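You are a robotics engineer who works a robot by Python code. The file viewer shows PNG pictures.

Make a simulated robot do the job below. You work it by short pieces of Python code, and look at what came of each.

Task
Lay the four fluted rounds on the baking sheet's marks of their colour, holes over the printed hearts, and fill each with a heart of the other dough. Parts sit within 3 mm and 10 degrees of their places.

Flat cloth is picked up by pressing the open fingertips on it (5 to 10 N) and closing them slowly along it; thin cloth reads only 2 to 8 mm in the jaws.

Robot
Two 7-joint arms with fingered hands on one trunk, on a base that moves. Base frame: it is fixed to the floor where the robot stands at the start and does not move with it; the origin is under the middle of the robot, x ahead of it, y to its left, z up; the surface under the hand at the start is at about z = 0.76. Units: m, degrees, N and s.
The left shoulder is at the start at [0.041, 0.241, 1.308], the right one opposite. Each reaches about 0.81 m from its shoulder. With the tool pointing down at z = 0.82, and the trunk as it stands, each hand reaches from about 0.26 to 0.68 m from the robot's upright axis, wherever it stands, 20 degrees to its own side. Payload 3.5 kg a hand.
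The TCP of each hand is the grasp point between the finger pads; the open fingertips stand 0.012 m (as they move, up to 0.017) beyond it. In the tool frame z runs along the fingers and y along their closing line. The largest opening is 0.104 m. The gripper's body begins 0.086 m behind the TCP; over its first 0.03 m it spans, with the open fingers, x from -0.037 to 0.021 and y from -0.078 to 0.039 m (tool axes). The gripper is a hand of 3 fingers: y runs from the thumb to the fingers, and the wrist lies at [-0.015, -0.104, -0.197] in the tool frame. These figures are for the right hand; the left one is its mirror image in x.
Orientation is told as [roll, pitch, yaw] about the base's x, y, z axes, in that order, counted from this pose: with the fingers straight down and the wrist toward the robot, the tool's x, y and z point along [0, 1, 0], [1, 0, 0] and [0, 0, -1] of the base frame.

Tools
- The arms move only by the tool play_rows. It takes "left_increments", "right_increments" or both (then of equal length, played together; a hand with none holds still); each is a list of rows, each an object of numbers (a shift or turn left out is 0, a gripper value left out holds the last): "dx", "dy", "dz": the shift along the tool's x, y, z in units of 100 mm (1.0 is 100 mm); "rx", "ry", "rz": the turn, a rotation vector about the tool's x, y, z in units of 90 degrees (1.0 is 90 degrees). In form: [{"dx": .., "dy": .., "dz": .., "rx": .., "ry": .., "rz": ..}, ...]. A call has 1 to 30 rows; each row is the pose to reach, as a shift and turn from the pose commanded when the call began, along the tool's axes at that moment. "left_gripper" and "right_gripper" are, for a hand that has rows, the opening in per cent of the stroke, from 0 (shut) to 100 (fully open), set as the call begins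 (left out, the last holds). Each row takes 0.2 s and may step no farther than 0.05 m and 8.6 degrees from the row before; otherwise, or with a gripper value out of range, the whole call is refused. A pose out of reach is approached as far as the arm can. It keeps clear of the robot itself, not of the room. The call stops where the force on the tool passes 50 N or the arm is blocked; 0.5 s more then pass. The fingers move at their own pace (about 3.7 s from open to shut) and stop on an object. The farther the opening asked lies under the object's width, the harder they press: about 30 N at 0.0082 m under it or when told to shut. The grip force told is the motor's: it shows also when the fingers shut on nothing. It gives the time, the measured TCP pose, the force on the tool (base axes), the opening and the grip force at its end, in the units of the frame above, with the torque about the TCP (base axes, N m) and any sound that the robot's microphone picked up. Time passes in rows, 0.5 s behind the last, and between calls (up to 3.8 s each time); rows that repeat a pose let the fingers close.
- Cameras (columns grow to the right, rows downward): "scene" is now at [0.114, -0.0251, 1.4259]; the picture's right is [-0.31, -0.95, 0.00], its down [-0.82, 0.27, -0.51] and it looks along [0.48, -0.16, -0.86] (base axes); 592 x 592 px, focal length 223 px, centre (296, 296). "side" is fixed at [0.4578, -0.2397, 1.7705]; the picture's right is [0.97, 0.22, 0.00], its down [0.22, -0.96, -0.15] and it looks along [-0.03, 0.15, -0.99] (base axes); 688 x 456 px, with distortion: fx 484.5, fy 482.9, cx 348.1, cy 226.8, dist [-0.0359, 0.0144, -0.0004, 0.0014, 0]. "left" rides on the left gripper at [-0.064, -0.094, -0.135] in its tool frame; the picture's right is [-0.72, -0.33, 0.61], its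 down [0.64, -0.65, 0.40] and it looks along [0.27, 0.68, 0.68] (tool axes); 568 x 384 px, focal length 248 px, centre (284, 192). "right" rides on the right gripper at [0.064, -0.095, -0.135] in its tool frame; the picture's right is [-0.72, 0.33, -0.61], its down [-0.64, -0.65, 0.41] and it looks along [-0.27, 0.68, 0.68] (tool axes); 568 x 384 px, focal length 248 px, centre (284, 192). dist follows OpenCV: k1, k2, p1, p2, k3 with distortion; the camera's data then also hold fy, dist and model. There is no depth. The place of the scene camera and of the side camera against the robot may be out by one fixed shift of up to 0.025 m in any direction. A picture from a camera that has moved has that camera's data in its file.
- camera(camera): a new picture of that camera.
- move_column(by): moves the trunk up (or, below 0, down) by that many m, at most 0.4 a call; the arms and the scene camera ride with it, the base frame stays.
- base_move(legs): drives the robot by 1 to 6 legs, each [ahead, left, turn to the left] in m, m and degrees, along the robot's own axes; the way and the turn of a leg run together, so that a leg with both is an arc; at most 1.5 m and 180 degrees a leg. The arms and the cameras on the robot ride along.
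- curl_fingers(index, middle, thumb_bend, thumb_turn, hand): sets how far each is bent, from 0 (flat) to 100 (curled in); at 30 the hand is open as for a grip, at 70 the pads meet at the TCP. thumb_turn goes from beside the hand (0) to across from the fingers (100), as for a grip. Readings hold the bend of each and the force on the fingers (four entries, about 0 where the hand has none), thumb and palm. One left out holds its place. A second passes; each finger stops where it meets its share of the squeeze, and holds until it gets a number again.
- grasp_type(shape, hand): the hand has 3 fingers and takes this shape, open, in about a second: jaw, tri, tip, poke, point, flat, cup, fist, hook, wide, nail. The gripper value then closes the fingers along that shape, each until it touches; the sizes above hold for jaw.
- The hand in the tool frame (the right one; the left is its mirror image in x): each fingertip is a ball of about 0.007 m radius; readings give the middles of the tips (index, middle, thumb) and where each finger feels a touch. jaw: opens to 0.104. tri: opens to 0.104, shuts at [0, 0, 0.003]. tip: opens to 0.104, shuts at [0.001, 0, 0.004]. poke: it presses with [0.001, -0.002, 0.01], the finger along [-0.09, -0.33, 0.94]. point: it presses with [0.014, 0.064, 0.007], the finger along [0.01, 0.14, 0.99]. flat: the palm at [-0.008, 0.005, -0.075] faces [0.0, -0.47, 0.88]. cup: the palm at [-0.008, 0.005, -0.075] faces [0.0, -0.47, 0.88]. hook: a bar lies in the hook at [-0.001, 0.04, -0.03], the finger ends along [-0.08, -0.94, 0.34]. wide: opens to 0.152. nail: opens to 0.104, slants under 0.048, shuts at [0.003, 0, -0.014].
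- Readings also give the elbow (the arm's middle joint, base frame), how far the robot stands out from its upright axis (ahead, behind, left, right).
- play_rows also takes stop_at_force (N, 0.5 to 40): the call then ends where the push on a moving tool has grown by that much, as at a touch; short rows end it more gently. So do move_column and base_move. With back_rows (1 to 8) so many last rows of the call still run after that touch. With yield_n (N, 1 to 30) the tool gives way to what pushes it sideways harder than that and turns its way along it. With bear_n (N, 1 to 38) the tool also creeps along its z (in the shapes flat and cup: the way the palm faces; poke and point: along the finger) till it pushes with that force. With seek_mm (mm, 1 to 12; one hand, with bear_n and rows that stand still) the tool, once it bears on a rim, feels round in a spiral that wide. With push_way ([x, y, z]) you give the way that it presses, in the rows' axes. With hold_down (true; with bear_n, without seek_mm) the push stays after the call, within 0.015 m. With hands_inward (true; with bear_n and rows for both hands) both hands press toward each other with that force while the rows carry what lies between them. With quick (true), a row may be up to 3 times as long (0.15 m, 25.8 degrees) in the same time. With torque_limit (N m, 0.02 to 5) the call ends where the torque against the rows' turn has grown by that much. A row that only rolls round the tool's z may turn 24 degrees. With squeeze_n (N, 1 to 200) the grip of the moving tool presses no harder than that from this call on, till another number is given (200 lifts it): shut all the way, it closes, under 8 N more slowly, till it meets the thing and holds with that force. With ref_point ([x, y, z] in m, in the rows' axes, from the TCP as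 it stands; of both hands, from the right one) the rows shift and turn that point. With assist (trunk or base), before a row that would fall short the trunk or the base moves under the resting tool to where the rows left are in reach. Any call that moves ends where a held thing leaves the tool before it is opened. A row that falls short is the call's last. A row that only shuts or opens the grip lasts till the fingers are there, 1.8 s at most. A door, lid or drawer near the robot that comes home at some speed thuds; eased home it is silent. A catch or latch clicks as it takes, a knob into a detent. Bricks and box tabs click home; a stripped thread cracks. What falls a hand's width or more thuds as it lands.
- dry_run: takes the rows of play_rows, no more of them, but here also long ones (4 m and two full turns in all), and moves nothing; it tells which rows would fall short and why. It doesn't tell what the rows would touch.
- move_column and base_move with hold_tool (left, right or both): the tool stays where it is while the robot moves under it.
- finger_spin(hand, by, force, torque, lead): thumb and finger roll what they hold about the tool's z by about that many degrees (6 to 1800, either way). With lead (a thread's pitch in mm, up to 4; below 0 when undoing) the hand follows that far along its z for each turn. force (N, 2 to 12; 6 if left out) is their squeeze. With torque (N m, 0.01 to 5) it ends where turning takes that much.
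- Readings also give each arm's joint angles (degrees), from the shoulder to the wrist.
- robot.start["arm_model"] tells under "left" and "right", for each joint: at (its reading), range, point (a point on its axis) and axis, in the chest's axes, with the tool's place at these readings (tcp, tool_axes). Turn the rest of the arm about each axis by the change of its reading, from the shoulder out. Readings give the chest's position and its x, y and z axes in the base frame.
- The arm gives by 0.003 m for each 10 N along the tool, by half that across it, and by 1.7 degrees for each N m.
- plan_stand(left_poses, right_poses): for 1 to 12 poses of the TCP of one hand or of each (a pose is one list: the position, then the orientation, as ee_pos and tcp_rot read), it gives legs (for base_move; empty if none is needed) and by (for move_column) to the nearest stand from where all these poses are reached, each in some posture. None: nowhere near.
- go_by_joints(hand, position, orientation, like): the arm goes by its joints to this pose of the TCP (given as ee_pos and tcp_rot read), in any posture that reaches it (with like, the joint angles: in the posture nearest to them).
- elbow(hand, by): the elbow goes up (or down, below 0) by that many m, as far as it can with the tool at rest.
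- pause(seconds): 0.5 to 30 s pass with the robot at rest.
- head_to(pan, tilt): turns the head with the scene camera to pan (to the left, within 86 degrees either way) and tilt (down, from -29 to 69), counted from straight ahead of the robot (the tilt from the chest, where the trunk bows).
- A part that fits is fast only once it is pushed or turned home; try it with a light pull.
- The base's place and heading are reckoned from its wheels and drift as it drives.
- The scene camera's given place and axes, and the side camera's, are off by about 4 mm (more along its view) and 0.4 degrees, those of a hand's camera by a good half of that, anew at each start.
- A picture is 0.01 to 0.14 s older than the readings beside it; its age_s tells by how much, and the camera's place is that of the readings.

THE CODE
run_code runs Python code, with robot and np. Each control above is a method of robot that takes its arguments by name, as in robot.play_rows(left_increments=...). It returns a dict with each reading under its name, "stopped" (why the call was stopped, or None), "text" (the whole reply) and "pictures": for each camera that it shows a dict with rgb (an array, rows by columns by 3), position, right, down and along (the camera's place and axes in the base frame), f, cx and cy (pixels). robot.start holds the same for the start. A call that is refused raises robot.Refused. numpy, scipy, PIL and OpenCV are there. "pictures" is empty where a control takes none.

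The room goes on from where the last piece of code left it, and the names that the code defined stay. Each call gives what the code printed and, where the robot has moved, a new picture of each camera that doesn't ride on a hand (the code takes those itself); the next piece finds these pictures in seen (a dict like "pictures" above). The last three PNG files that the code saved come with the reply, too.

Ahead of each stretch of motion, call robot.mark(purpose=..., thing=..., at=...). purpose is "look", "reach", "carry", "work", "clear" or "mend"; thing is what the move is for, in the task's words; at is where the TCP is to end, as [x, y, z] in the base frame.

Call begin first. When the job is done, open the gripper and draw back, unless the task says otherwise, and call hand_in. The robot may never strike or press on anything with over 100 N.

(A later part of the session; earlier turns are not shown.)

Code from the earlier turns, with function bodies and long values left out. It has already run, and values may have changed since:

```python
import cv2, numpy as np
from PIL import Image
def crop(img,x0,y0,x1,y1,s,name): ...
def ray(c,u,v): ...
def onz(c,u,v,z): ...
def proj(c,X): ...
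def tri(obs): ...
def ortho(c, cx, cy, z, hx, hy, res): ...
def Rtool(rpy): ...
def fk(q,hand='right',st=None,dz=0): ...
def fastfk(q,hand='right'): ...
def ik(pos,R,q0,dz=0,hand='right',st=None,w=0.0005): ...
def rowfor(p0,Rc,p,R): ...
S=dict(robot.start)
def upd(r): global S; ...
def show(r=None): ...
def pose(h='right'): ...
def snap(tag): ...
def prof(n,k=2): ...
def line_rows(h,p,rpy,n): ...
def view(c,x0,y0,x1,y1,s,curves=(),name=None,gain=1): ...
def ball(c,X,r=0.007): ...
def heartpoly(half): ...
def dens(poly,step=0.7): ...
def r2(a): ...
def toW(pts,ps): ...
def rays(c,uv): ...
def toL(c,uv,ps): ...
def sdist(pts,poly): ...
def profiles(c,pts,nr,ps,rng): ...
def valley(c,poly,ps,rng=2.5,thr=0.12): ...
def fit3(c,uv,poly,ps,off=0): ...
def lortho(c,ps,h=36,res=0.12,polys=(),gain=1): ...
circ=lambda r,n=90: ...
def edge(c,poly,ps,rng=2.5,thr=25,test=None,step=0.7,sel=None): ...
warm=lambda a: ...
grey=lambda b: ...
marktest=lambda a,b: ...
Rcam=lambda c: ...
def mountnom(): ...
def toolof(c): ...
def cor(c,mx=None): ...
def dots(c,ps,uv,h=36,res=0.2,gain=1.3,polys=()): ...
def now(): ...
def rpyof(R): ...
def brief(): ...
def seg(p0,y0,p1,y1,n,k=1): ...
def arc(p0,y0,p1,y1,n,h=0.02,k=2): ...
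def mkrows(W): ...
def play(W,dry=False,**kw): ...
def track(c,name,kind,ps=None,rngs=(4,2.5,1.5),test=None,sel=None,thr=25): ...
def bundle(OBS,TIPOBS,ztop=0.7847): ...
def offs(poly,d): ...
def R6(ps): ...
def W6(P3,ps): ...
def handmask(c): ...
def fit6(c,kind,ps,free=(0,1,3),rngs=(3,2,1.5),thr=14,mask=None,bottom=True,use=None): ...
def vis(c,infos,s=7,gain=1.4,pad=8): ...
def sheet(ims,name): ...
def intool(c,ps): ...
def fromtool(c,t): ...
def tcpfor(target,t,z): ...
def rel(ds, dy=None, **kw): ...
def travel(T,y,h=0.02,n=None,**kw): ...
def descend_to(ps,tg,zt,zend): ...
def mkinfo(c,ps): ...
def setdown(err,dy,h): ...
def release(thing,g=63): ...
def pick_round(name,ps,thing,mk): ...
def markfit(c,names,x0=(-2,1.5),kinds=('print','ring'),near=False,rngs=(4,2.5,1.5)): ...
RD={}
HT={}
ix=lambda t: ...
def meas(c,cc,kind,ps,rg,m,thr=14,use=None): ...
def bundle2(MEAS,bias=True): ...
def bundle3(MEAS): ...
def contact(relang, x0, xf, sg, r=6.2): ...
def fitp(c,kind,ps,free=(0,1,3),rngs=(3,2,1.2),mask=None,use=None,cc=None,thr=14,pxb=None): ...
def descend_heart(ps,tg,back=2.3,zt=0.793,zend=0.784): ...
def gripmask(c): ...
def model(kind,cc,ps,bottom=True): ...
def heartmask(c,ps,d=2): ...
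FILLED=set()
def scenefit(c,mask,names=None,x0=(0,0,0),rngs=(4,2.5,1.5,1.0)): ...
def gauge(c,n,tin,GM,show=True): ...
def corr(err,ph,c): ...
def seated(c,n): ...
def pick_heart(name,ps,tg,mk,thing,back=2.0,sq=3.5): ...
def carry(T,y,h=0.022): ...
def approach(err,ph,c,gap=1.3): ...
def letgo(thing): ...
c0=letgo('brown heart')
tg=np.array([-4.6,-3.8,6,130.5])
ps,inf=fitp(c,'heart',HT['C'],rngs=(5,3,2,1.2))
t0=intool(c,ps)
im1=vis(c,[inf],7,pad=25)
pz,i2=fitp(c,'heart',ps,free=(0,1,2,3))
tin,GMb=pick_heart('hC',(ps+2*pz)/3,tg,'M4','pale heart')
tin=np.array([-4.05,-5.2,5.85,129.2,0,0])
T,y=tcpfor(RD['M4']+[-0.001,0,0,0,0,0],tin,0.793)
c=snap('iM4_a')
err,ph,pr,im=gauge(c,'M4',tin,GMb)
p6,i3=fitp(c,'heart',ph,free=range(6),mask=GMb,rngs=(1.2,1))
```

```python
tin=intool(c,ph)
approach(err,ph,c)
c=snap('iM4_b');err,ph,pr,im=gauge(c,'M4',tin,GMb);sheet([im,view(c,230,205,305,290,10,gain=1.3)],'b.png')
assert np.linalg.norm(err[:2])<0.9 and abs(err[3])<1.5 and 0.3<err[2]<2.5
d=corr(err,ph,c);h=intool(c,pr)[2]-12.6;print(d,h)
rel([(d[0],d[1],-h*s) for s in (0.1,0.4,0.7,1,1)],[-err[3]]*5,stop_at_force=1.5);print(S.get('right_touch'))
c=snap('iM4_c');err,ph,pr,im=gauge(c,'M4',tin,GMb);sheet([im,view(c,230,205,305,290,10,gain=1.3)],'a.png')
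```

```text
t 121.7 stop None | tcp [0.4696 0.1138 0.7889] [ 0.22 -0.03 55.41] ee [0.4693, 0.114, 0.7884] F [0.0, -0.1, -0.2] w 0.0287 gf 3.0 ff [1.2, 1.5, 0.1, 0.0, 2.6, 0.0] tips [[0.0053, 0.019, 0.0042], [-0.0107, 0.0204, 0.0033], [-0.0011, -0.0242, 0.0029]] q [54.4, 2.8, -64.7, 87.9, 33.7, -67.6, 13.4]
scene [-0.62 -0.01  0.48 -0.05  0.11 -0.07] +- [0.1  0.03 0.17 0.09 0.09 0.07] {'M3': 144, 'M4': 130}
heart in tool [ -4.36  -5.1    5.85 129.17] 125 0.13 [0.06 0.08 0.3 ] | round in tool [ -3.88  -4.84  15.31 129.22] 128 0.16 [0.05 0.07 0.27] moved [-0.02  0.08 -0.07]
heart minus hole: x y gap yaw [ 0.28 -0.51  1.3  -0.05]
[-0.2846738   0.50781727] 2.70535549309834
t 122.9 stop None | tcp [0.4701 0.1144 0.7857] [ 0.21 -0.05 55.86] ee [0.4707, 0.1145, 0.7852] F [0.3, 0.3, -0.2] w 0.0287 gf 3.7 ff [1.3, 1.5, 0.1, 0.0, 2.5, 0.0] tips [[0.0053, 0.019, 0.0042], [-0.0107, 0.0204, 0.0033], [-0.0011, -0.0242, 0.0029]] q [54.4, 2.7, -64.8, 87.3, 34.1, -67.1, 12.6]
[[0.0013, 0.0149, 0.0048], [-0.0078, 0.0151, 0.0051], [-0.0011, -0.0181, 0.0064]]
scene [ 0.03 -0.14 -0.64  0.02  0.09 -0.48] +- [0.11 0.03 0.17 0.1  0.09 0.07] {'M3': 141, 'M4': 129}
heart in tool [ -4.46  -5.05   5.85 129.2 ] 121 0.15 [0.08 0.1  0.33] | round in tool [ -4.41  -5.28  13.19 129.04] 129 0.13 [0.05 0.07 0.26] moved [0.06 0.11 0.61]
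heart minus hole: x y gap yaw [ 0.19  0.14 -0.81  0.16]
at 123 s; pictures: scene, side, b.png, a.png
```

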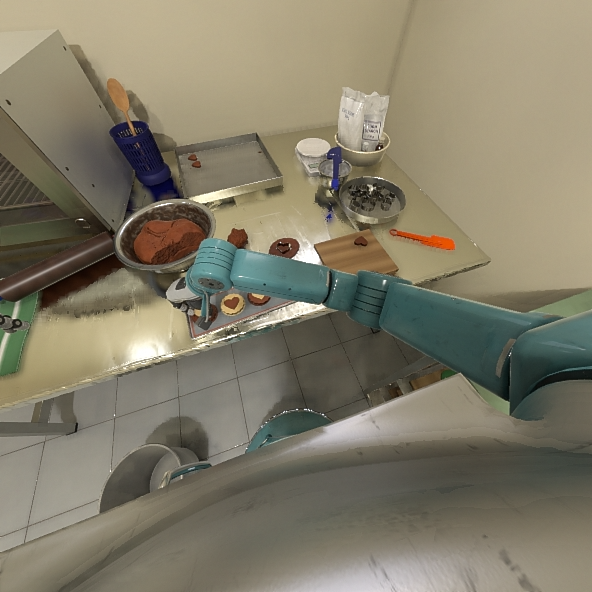

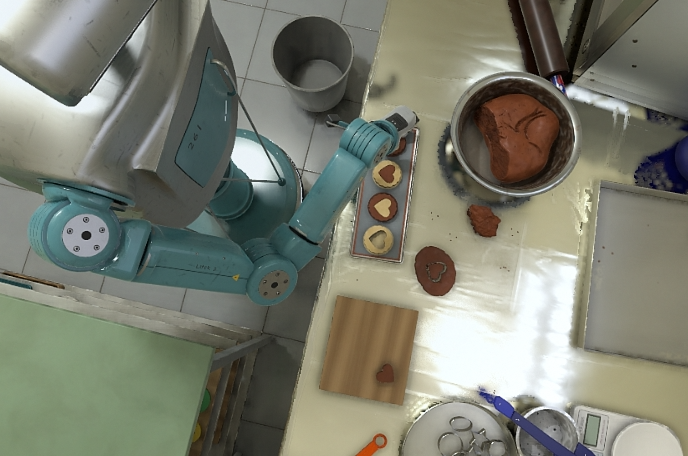

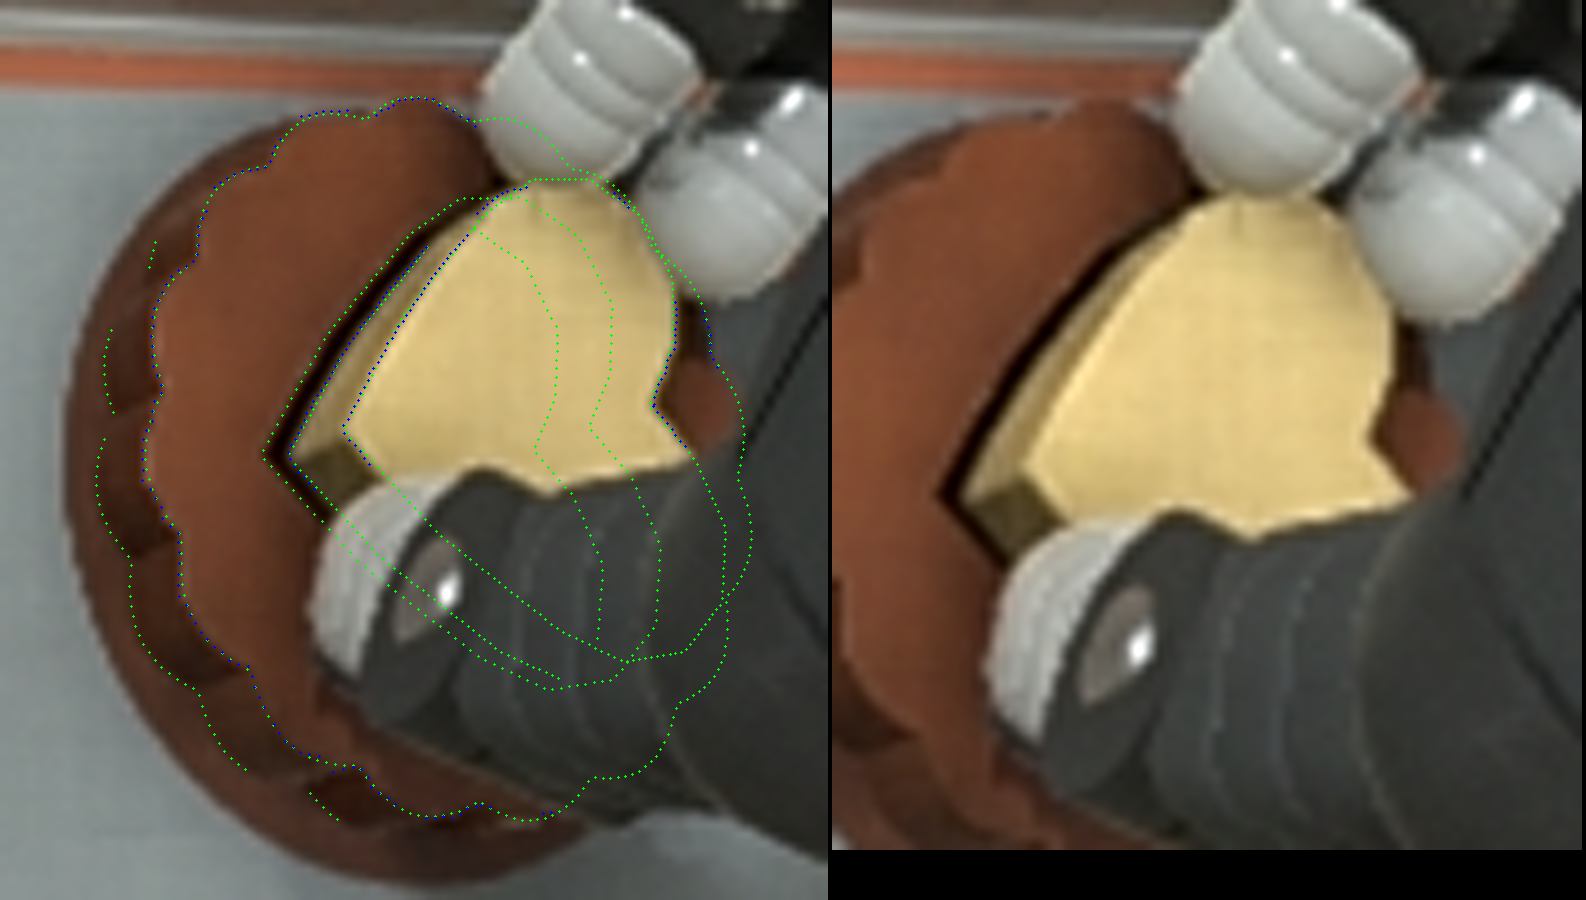

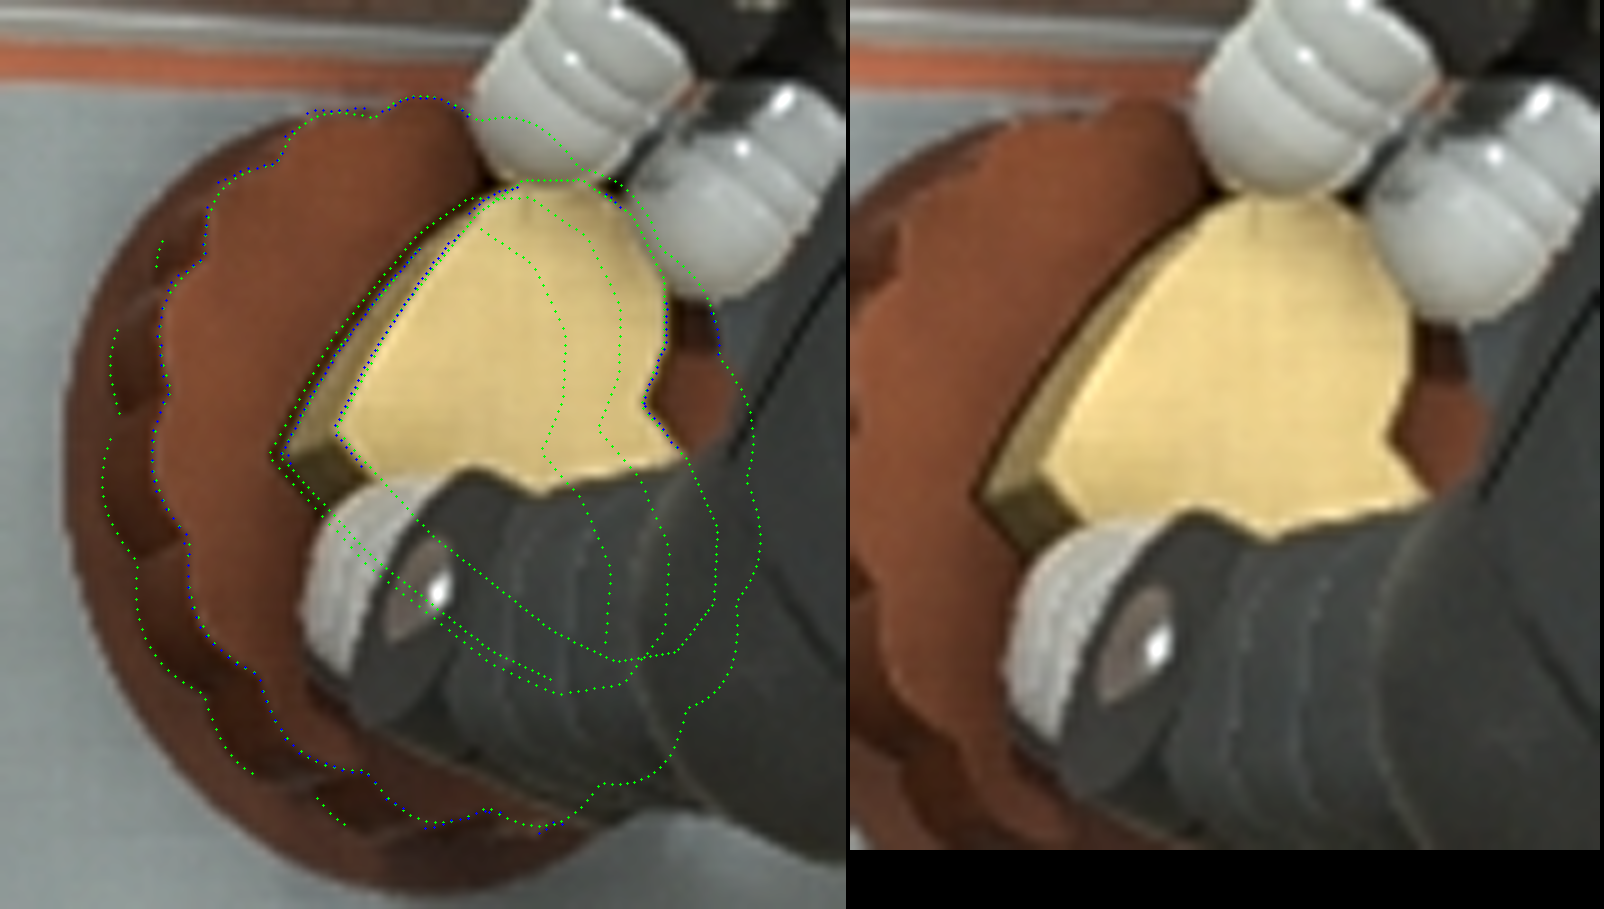

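```python
c0=letgo('pale heart');FILLED.add('M4')
c=snap('iM4_left');sheet([view(c0,230,205,305,290,8,gain=1.3),seated(c,'M4')],'a.png')
for a in [-120,-125,-130,50,55]:
    best=None
    for x0 in np.arange(-10,8,0.5):
        i_,m_=contact(a,x0,6.1,1),contact(a,x0,-10.9,1)
        if best is None or abs(i_[0]+1-m_[0])<best[0]: best=(abs(i_[0]+1-m_[0]),x0,i_,m_)
    tb=contact(a,best[1],0,-1);t_=np.array([best[1],-(best[2][0]+.5+tb[0])/2-1.5,6,a])
    print(a,np.round(t_,1),'index',np.round(best[2],1),'middle',np.round(best[3],1),'thumb',np.round(tb,1))
    T1,y1=tcpfor(HT['D'],t_,0.81);T2,y2=tcpfor(RD['M1'],t_,0.82)
    W=[(T1,y1),(T1-[0,0,.024],y1),(T1,y1),((T1+T2)/2+[0,0,.015],(y1+y2)/2),(T2-[0,0,0.035],y2),(T2,y2)]
    print('  ',round(y1),round(y2),play(W,dry=True).split('\n')[0])
    q=S['right_joint angles']
    for pp,yy in [W[1],W[3],W[4]]:
        q,e,el=ik(pp,Rtool([0,0,yy]),q,0,st=S);print('     ',np.round(q),round(e,2))
```

```text
t 124.1 stop None | tcp [0.4701 0.1144 0.7858] [ 0.22 -0.06 55.86] ee [0.4707, 0.1145, 0.7853] F [-0.5, 0.2, -0.6] w 0.0412 gf 0.0 ff [0.0, 0.0, 0.1, 0.0, 0.0, 0.0] tips [[0.0064, 0.028, 0.0045], [-0.011, 0.0279, 0.0038], [-0.0002, -0.0291, 0.0029]] q [54.4, 2.7, -64.8, 87.3, 34.1, -67.1, 12.6]
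t 125.1 stop None | tcp [0.47   0.1155 0.8198] [ 0.15 -0.19 55.88] ee [0.4683, 0.1153, 0.8196] F [-0.1, -0.3, 0.6] w 0.0419 gf 0.0 ff [0.0, 0.0, 0.0, 0.1, 0.0, 0.0] tips [[0.0064, 0.028, 0.0045], [-0.011, 0.0279, 0.0038], [-0.0002, -0.0291, 0.0029]] q [56.9, 2.4, -63.1, 90.9, 35.6, -72.2, 14.0]
scene [ 0.86  0.35 -0.41  0.05  0.1  -0.41] +- [0.1  0.03 0.17 0.09 0.09 0.07] {'M3': 148, 'M4': 200}
round moved [0.02 0.08 0.5 ] heart minus hole if flush [ 0.02 -0.27  0.93] 122 0.09
-120 [  -3.5   -3.3    6.  -120. ] index [24.2 40.5] middle [ 25.  -30.5] thumb [-21.1 -10.7]
   91 -55 every row is in reach
      [  65.   34.  -29.   36.   79.  -95. -102.] 0.0
      [ 30.  29. -14. 113.  32. -84.   7.] 0.0
      [  30.   -8.  -33.   96.  -36. -113.   73.] 0.0
-125 [  -2.5   -3.6    6.  -125. ] index [24.1 35.5] middle [ 25.1 -35.5] thumb [-20.4  -5.7]
   96 -50 every row is in reach
      [  70.   31.  -31.   28.   77.  -98. -110.] 0.0
      [ 30.  30. -14. 111.  37. -83.   2.] 0.0
      [  27.  -10.  -30.   99.  -39. -108.   66.] 0.0
-130 [  -1.5   -3.8    6.  -130. ] index [24.1 30.5] middle [ 25.3 -40.1] thumb [-20.1  -0.7]
   101 -45 every row is in reach
      [  78.   27.  -46.   12.   85.  -97. -122.] 0.07
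      [  87.   13. -131.    4.  162.  -78.  -50.] 13.81
      [ 108.    6. -133.  101.   66.  -78.  149.] 0.0
50 [-3.   2.2  6.  50. ] index [19.1 10.6] middle [20.1  0.7] thumb [-27.    6.1]
   -79 135 every row is in reach
      [  45.   23.  -24.   82.   -6. -108.   87.] 0.0
      [ 34.  40. -23. 110.  46. -75.   4.] 0.0
      [ 63.  18. -53.  65.  86. -99. -96.] 0.0
55 [ 0.   2.1  6.  55. ] index [19.5 11. ] middle [20.5 -6.6] thumb [-27.2   1.1]
   -84 130 every row is in reach
      [  46.   21.  -23.   80.   -7. -110.   90.] 0.0
      [ 34.  39. -23. 111.  42. -76.  10.] 0.0
      [ 62.  19. -52.  67.  85. -97. -92.] 0.0
at 125 s; pictures: scene, side, a.png
```

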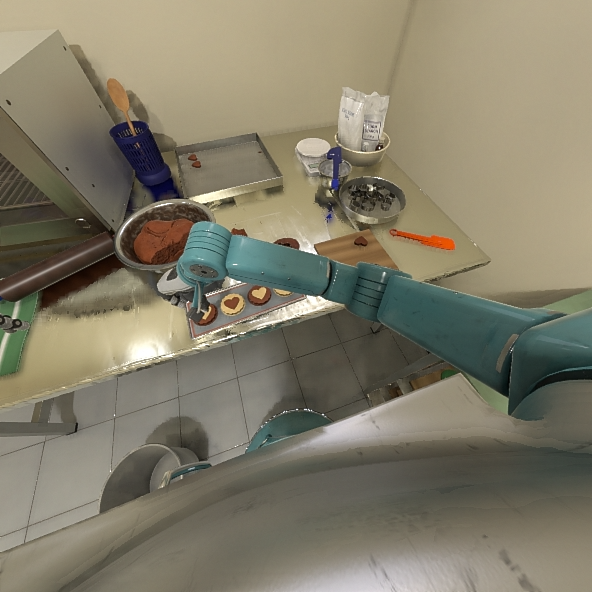

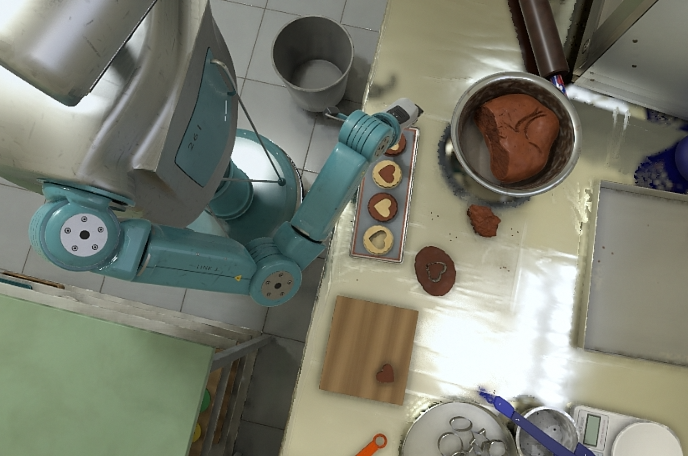

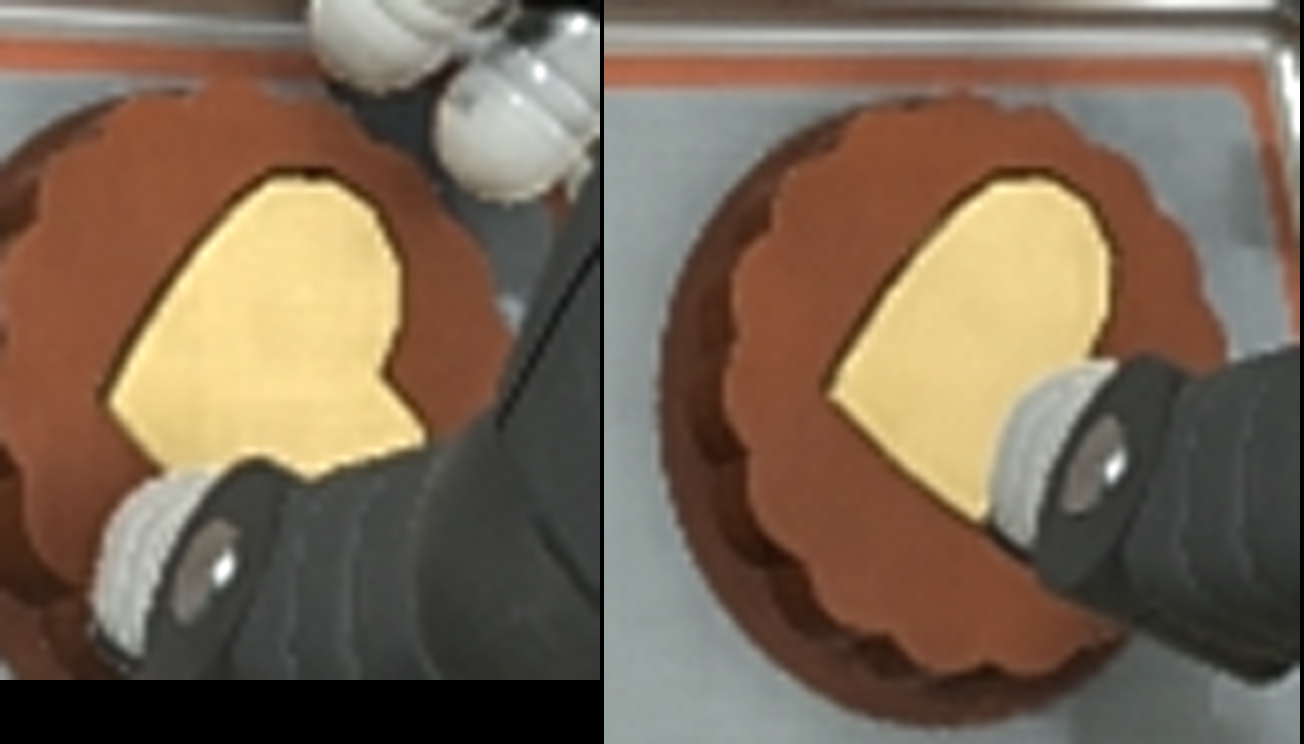

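```python
tg=np.array([-2.0,-3.8,6,-125.])
T,y=tcpfor(HT['D'],tg,0.805)
robot.mark(purpose='reach',thing='far brown heart',at=[float(T[0]),float(T[1]),0.791])
travel(T,y,h=0.015,n=17)
c=snap('hD_low');ps,inf=fitp(c,'heart',HT['D'],rngs=(5,3,2,1.2));t0=intool(c,ps);print(np.round(ps,4),np.round(t0,2),inf['mad'],inf['n']);im1=vis(c,[inf],7,pad=25)
pz,i2=fitp(c,'heart',ps,free=(0,1,2,3));print(np.round(pz,4),np.round(intool(c,pz),2),i2['mad'],i2['sg'])
sheet([im1],'b.png')
```

```text
t 129.1 stop None | tcp [ 0.5589 -0.3681  0.8063] [ 0.26  0.05 96.13] ee [0.5581, -0.3669, 0.8051] F [0.1, 0.7, 1.0] w 0.0419 gf 0.2 ff [0.0, 0.0, 0.0, 0.0, 0.0, 0.0] tips [[0.0064, 0.028, 0.0045], [-0.011, 0.0279, 0.0038], [-0.0002, -0.0291, 0.0029]] q [71.3, 36.1, -44.6, 34.8, 90.6, -95.8, -104.9]
[  0.5618  -0.3724   0.7846 -29.7377   0.       0.    ] [  -2.54   -4.57   21.68 -125.87    0.      0.  ] 0.19 163
[  0.5623  -0.3715   0.7831 -29.3761   0.       0.    ] [  -3.08   -3.7    23.25 -125.51    0.      0.  ] 0.16 [0.13 0.24 0.41 0.42]
at 129 s; pictures: scene, side, b.png
```

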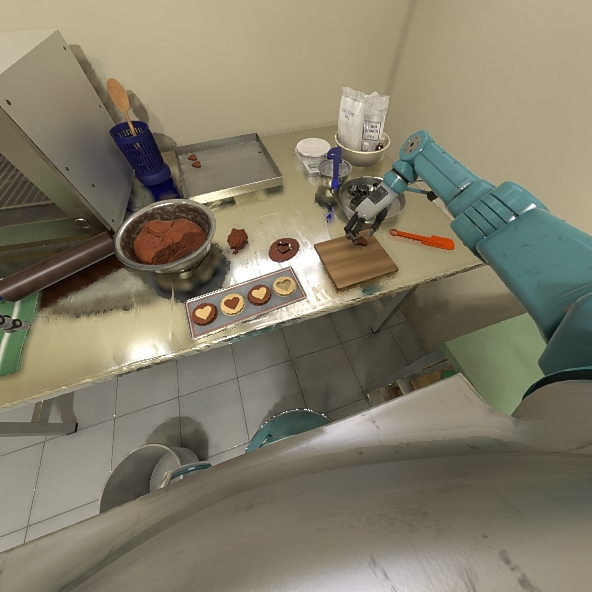

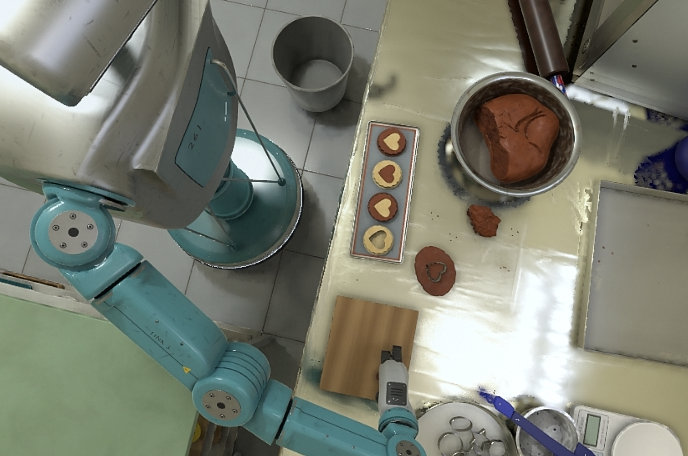

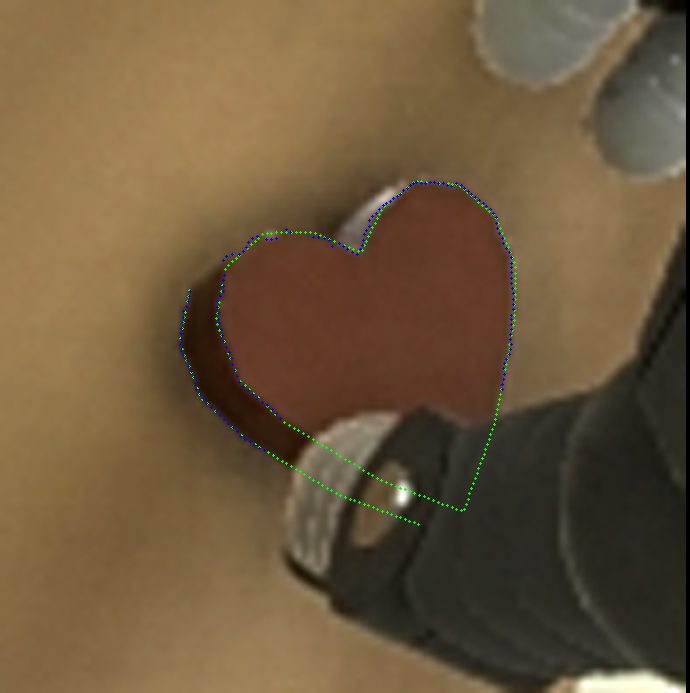

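```python
tg=np.array([-2.0,-3.9,6,-125.7])
tin,GMb=pick_heart('hD',(2*ps+pz)/3,tg,'M1','brown heart')
```

```text
t 131.9 stop None | tcp [ 0.5601 -0.3679  0.7914] [-0.18  0.27 96.05] ee [0.5594, -0.368, 0.7892] F [0.1, 0.3, 0.0] w 0.0419 gf 0.1 ff [0.0, 0.0, 0.0, 0.1, 0.0, 0.0] tips [[0.0064, 0.028, 0.0045], [-0.011, 0.0279, 0.0038], [-0.0002, -0.0291, 0.0029]] q [71.0, 34.6, -44.6, 31.4, 89.8, -94.2, -107.7]
[  -2.45   -2.89    7.27 -123.51    0.      0.  ] 0.17 162
zfree [  -2.15   -3.37    6.49 -123.51    0.      0.  ] 0.17 [0.12 0.23 0.33 0.41]
t 133.3 stop None | tcp [ 0.56   -0.3681  0.7915] [-0.17  0.28 96.04] ee [0.5594, -0.3682, 0.7894] F [0.4, -0.5, 0.5] w 0.0285 gf 2.7 ff [2.4, 0.9, 0.1, 0.0, 3.3, 0.1] tips [[0.0059, 0.0196, 0.0035], [-0.0115, 0.0208, 0.0048], [0.0, -0.0242, 0.0033]] q [71.0, 34.6, -44.6, 31.4, 89.8, -94.2, -107.7]
[[0.003, 0.0151, 0.0056], [-0.008, 0.0163, 0.0045], [0.0004, -0.0184, 0.0051]]
grip [  -1.83   -3.7     5.95 -125.4     0.      0.  ] 0.15 125
t 134.6 stop None | tcp [ 0.561  -0.3689  0.8106] [-0.19  0.29 95.9 ] ee [0.5616, -0.3685, 0.8088] F [-0.4, -0.8, -0.4] w 0.029 gf 3.6 ff [2.1, 0.8, 0.0, 0.0, 3.1, 0.1] tips [[0.0064, 0.0191, 0.0042], [-0.0115, 0.0208, 0.0048], [0.0, -0.0242, 0.0033]] q [71.2, 36.4, -43.8, 36.0, 90.1, -95.9, -104.2]
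[[0.0028, 0.015, 0.0055], [-0.0079, 0.0166, 0.006], [-0.0004, -0.0181, 0.0051]]
lift [  -1.98   -4.12    5.95 -124.68    0.      0.  ] 0.23 121
at 135 s; pictures: scene, side, a.png
```

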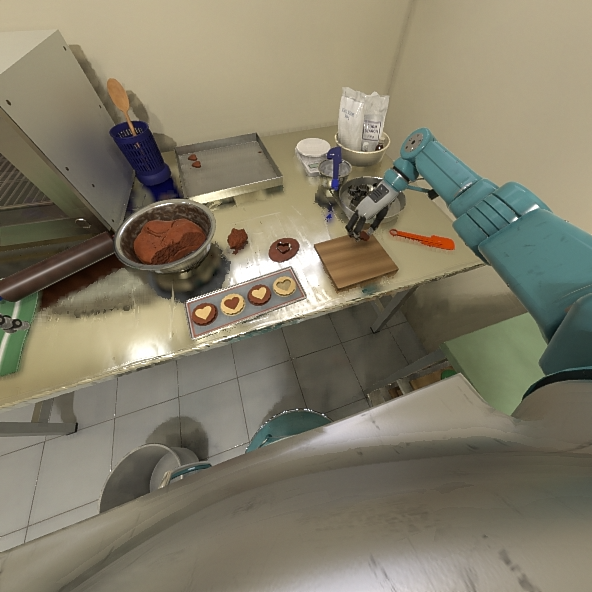

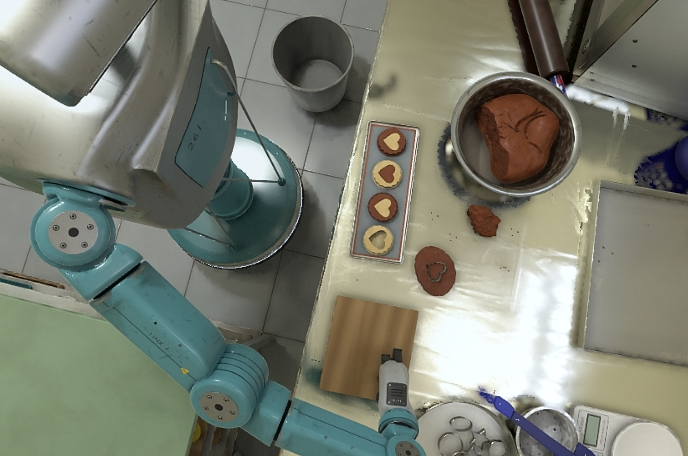

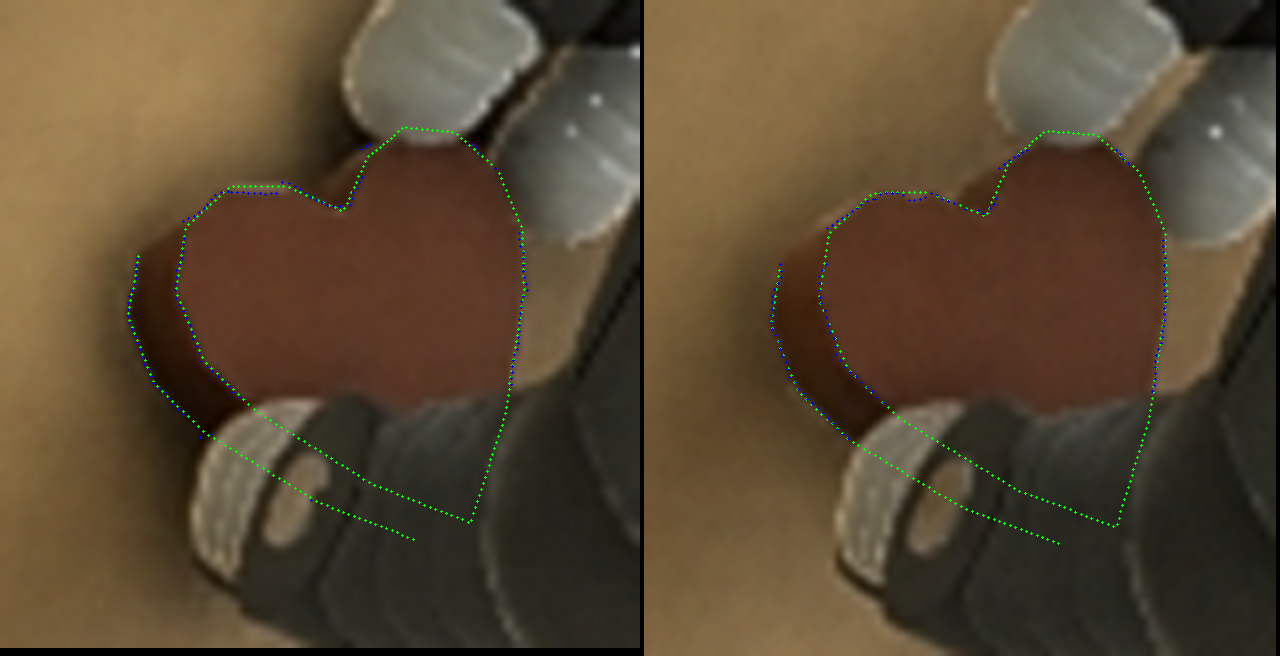

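```python
tin=np.array([-1.95,-4.0,5.95,-124.8,0,0])
T,y=tcpfor(RD['M1'],tin,0.794)
carry(T,y,h=0.022)
c=snap('iM1_a');Image.fromarray(c['rgb']).resize((1136,768),Image.BICUBIC).save('b.png')
err,ph,pr,im=gauge(c,'M1',tin,GMb);sheet([im,view(c,230,205,305,290,10,gain=1.3)],'a.png')
p6,i3=fitp(c,'heart',ph,free=range(6),mask=GMb,rngs=(1.2,1));print(np.round(intool(c,p6),2),i3['mad'],i3['sg'])
```

```text
t 139.2 stop None | tcp [ 0.4901 -0.1075  0.7954] [ -0.22  -0.02 -50.32] ee [0.4903, -0.1081, 0.794] F [-0.9, -0.6, 0.4] w 0.029 gf 3.4 ff [2.3, 1.0, 0.0, 0.0, 3.0, 0.0] tips [[0.0064, 0.0191, 0.0042], [-0.0115, 0.0208, 0.0048], [0.0, -0.0242, 0.0033]] q [33.0, -2.9, -38.0, 100.2, -28.3, -115.3, 73.6]
scene [ 0.13  0.83 -0.18  0.03 -0.04  0.04] +- [0.04 0.03 0.09 0.09 0.11 0.04] {'M1': 162, 'M2': 242}
heart in tool [  -1.81   -4.22    5.95 -125.  ] 82 0.15 [0.14 0.13 0.83] | round in tool [  -1.17   -2.22   22.48 -124.96] 163 0.13 [0.05 0.04 0.23] moved [0.01 0.01 0.01]
heart minus hole: x y gap yaw [-1.73  1.18  8.38 -0.04]
[  -2.15   -3.64    6.91 -125.16    0.88    0.45] 0.14 [0.18 0.69 0.97 0.71 0.93 1.05]
at 139 s; pictures: scene, side, b.png, a.png
```

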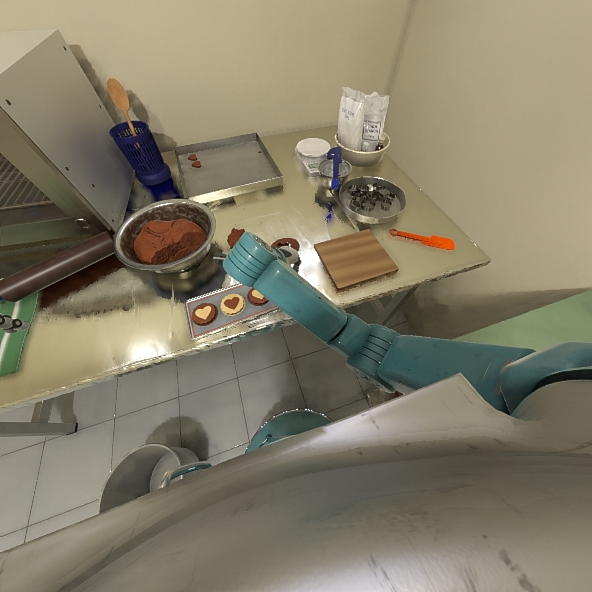

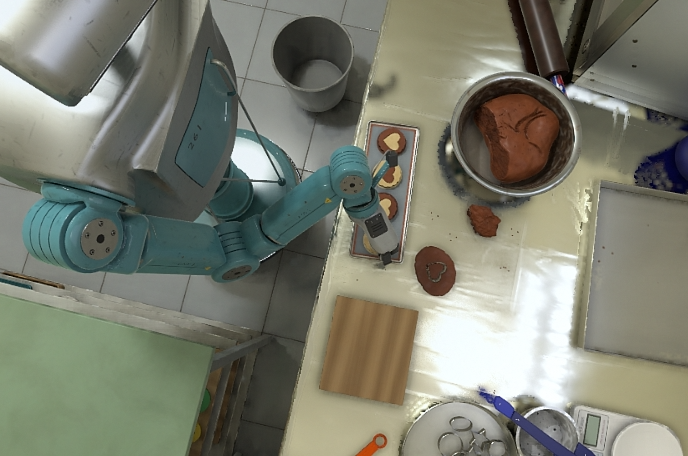

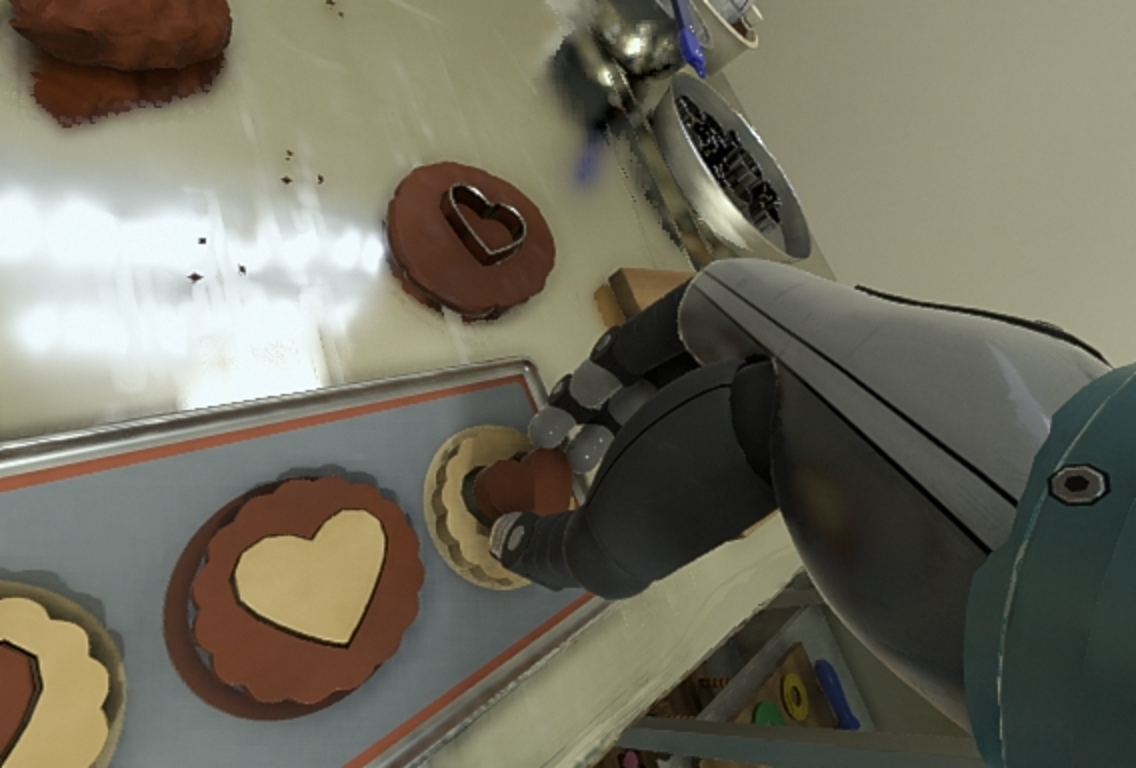

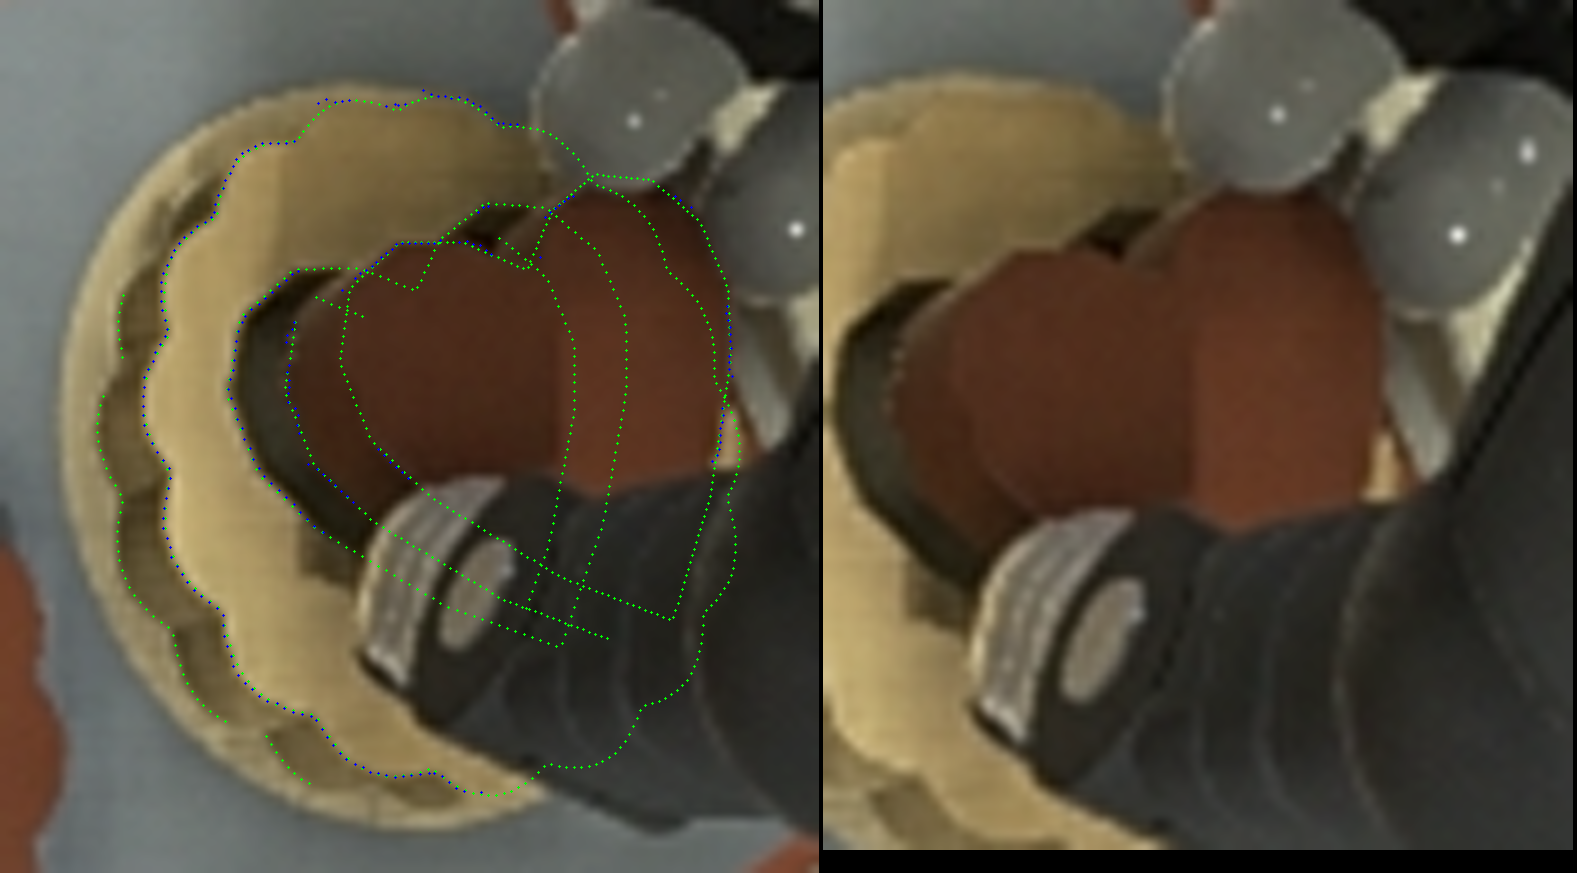

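```python
tin=intool(c,ph);ca=c
approach(err,ph,c,gap=1.5)
c=snap('iM1_b');err,ph,pr,im=gauge(c,'M1',tin,GMb);sheet([im,view(c,220,205,295,290,10,gain=1.6)],'a.png')
```

```text
t 140.1 stop None | tcp [ 0.4915 -0.1099  0.7887] [  0.19   0.18 -50.35] ee [0.4911, -0.1096, 0.7867] F [-0.5, 0.3, 0.2] w 0.029 gf 2.9 ff [2.4, 1.0, 0.0, 0.0, 3.1, 0.0] tips [[0.0064, 0.0191, 0.0042], [-0.0115, 0.0208, 0.0048], [0.0, -0.0242, 0.0033]] q [34.0, -0.6, -39.8, 99.5, -24.7, -114.8, 76.8]
scene [-0.42  0.05 -0.31  0.02 -0.05 -0.09] +- [0.05 0.03 0.1  0.09 0.11 0.05] {'M1': 126, 'M2': 238}
heart in tool [  -1.66   -3.94    5.95 -123.11] 87 0.12 [0.13 0.12 0.79] | round in tool [  -1.73   -4.66   15.92 -124.75] 127 0.12 [0.06 0.05 0.25] moved [0.02 0.03 0.33]
heart minus hole: x y gap yaw [ 0.51 -0.55  1.82  1.64]
at 140 s; pictures: scene, side, a.png
```

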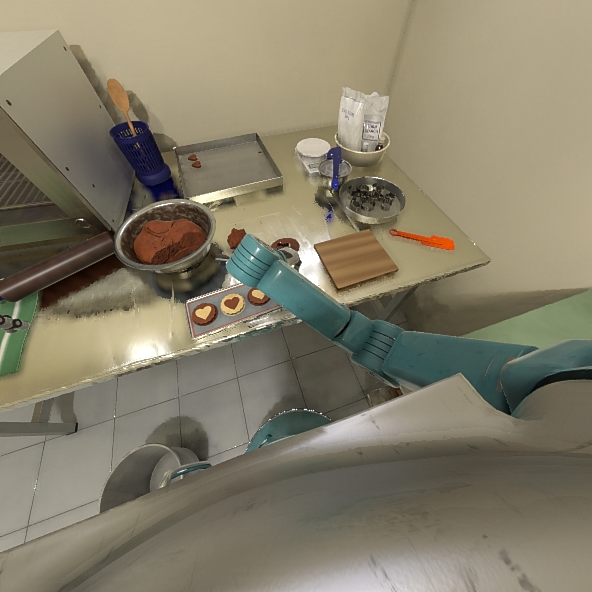

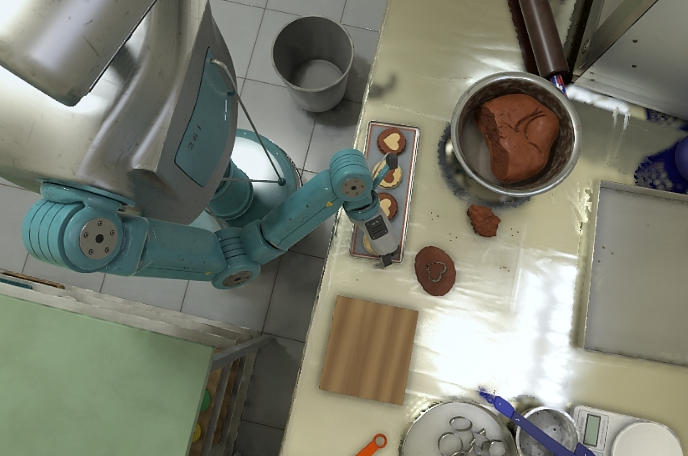

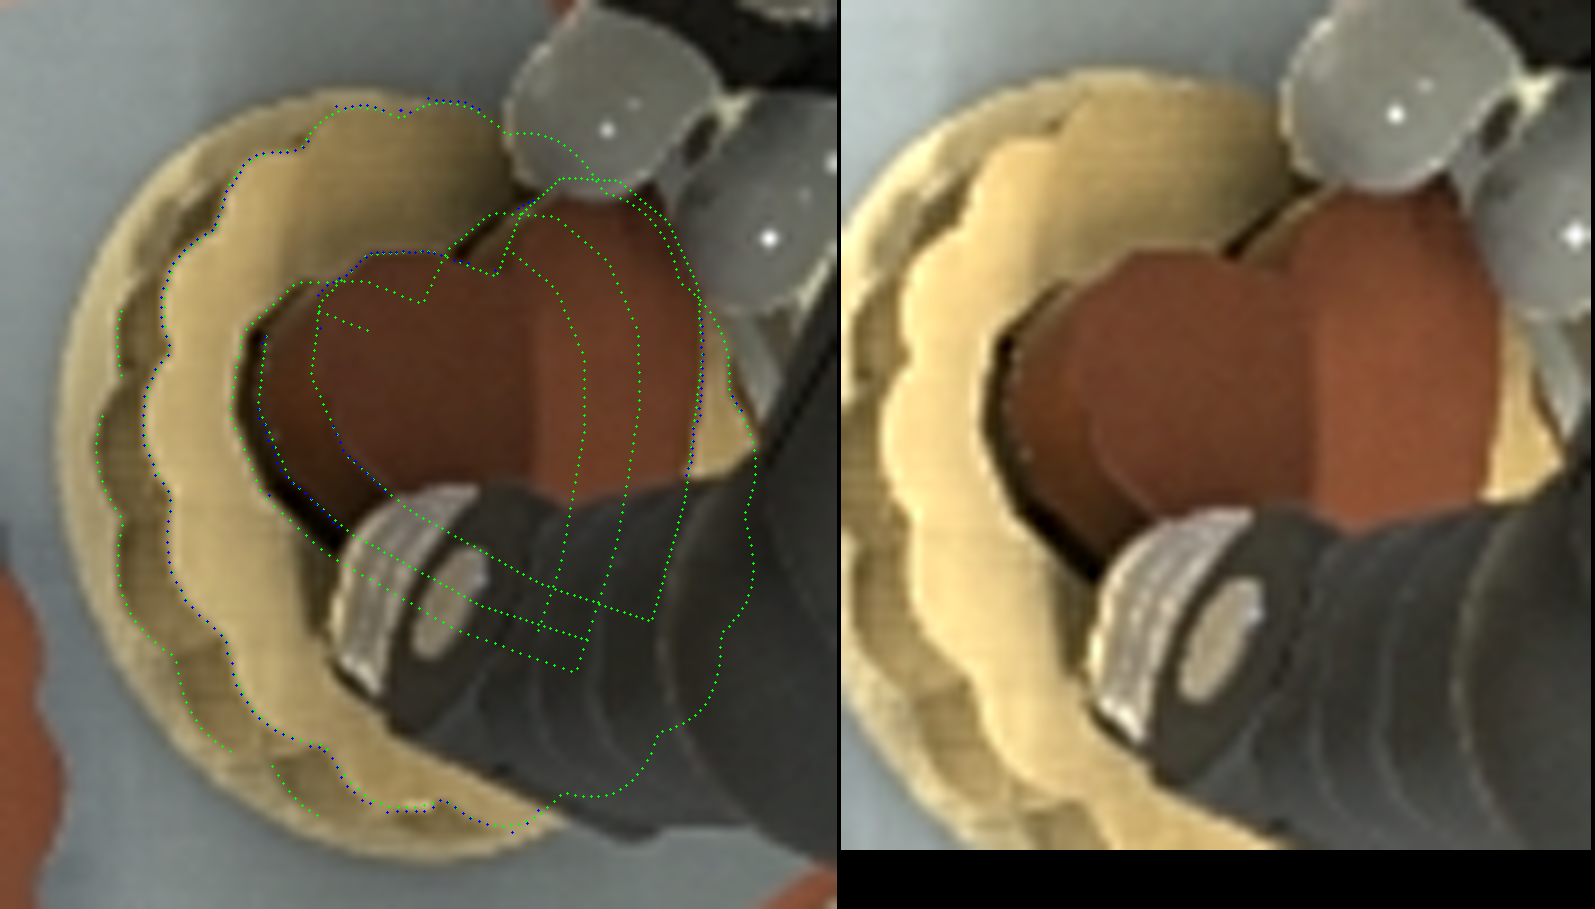

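```python
e=np.array([0.32,-0.52,1.8,0.6]);d=corr(e,ph,c);h=intool(c,pr)[2]-12.7;print(d,h)
rel([(d[0],d[1],-h*s) for s in (0.1,0.4,0.7,1,1)],[-e[3]]*5,stop_at_force=1.5);print(S.get('right_touch'))
c=snap('iM1_c');err,ph,pr,im=gauge(c,'M1',tin,GMb);sheet([im,view(c,220,205,295,290,10,gain=1.6)],'a.png')
```

```text
[-0.34117915  0.48047278] 3.2167518637596615
t 141.6 stop stopped in row 5 (right hand): the force on the tool changed by as much as was asked; the commanded pose now lies on the row's line, as far along as the tool got | tcp [ 0.4921 -0.1076  0.7872] [  0.13   0.1  -50.75] ee [0.4917, -0.1085, 0.7853] F [0.4, 0.5, 0.9] w 0.029 gf 2.9 ff [2.7, 0.9, 0.1, 0.0, 3.1, 0.0] tips [[0.0064, 0.0191, 0.0042], [-0.0115, 0.0208, 0.0048], [0.0, -0.0242, 0.0033]] q [33.9, -1.0, -39.9, 99.0, -25.0, -114.7, 77.3]
[[0.0035, 0.016, 0.0054], [-0.0079, 0.0161, 0.0047], [0.0002, -0.0181, 0.0054]]
scene [ 0.59  1.04  0.42  0.04 -0.04 -0.01] +- [0.05 0.03 0.09 0.09 0.11 0.04] {'M1': 115, 'M2': 241}
heart in tool [  -1.72   -3.67    5.95 -122.67] 109 0.16 [0.1  0.09 0.58] | round in tool [  -2.3    -3.43   13.69 -124.62] 115 0.14 [0.06 0.05 0.25] moved [ 0.    0.01 -0.03]
heart minus hole: x y gap yaw [ 0.29  0.53 -0.41  1.95]
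at 142 s; pictures: scene, side, a.png
```

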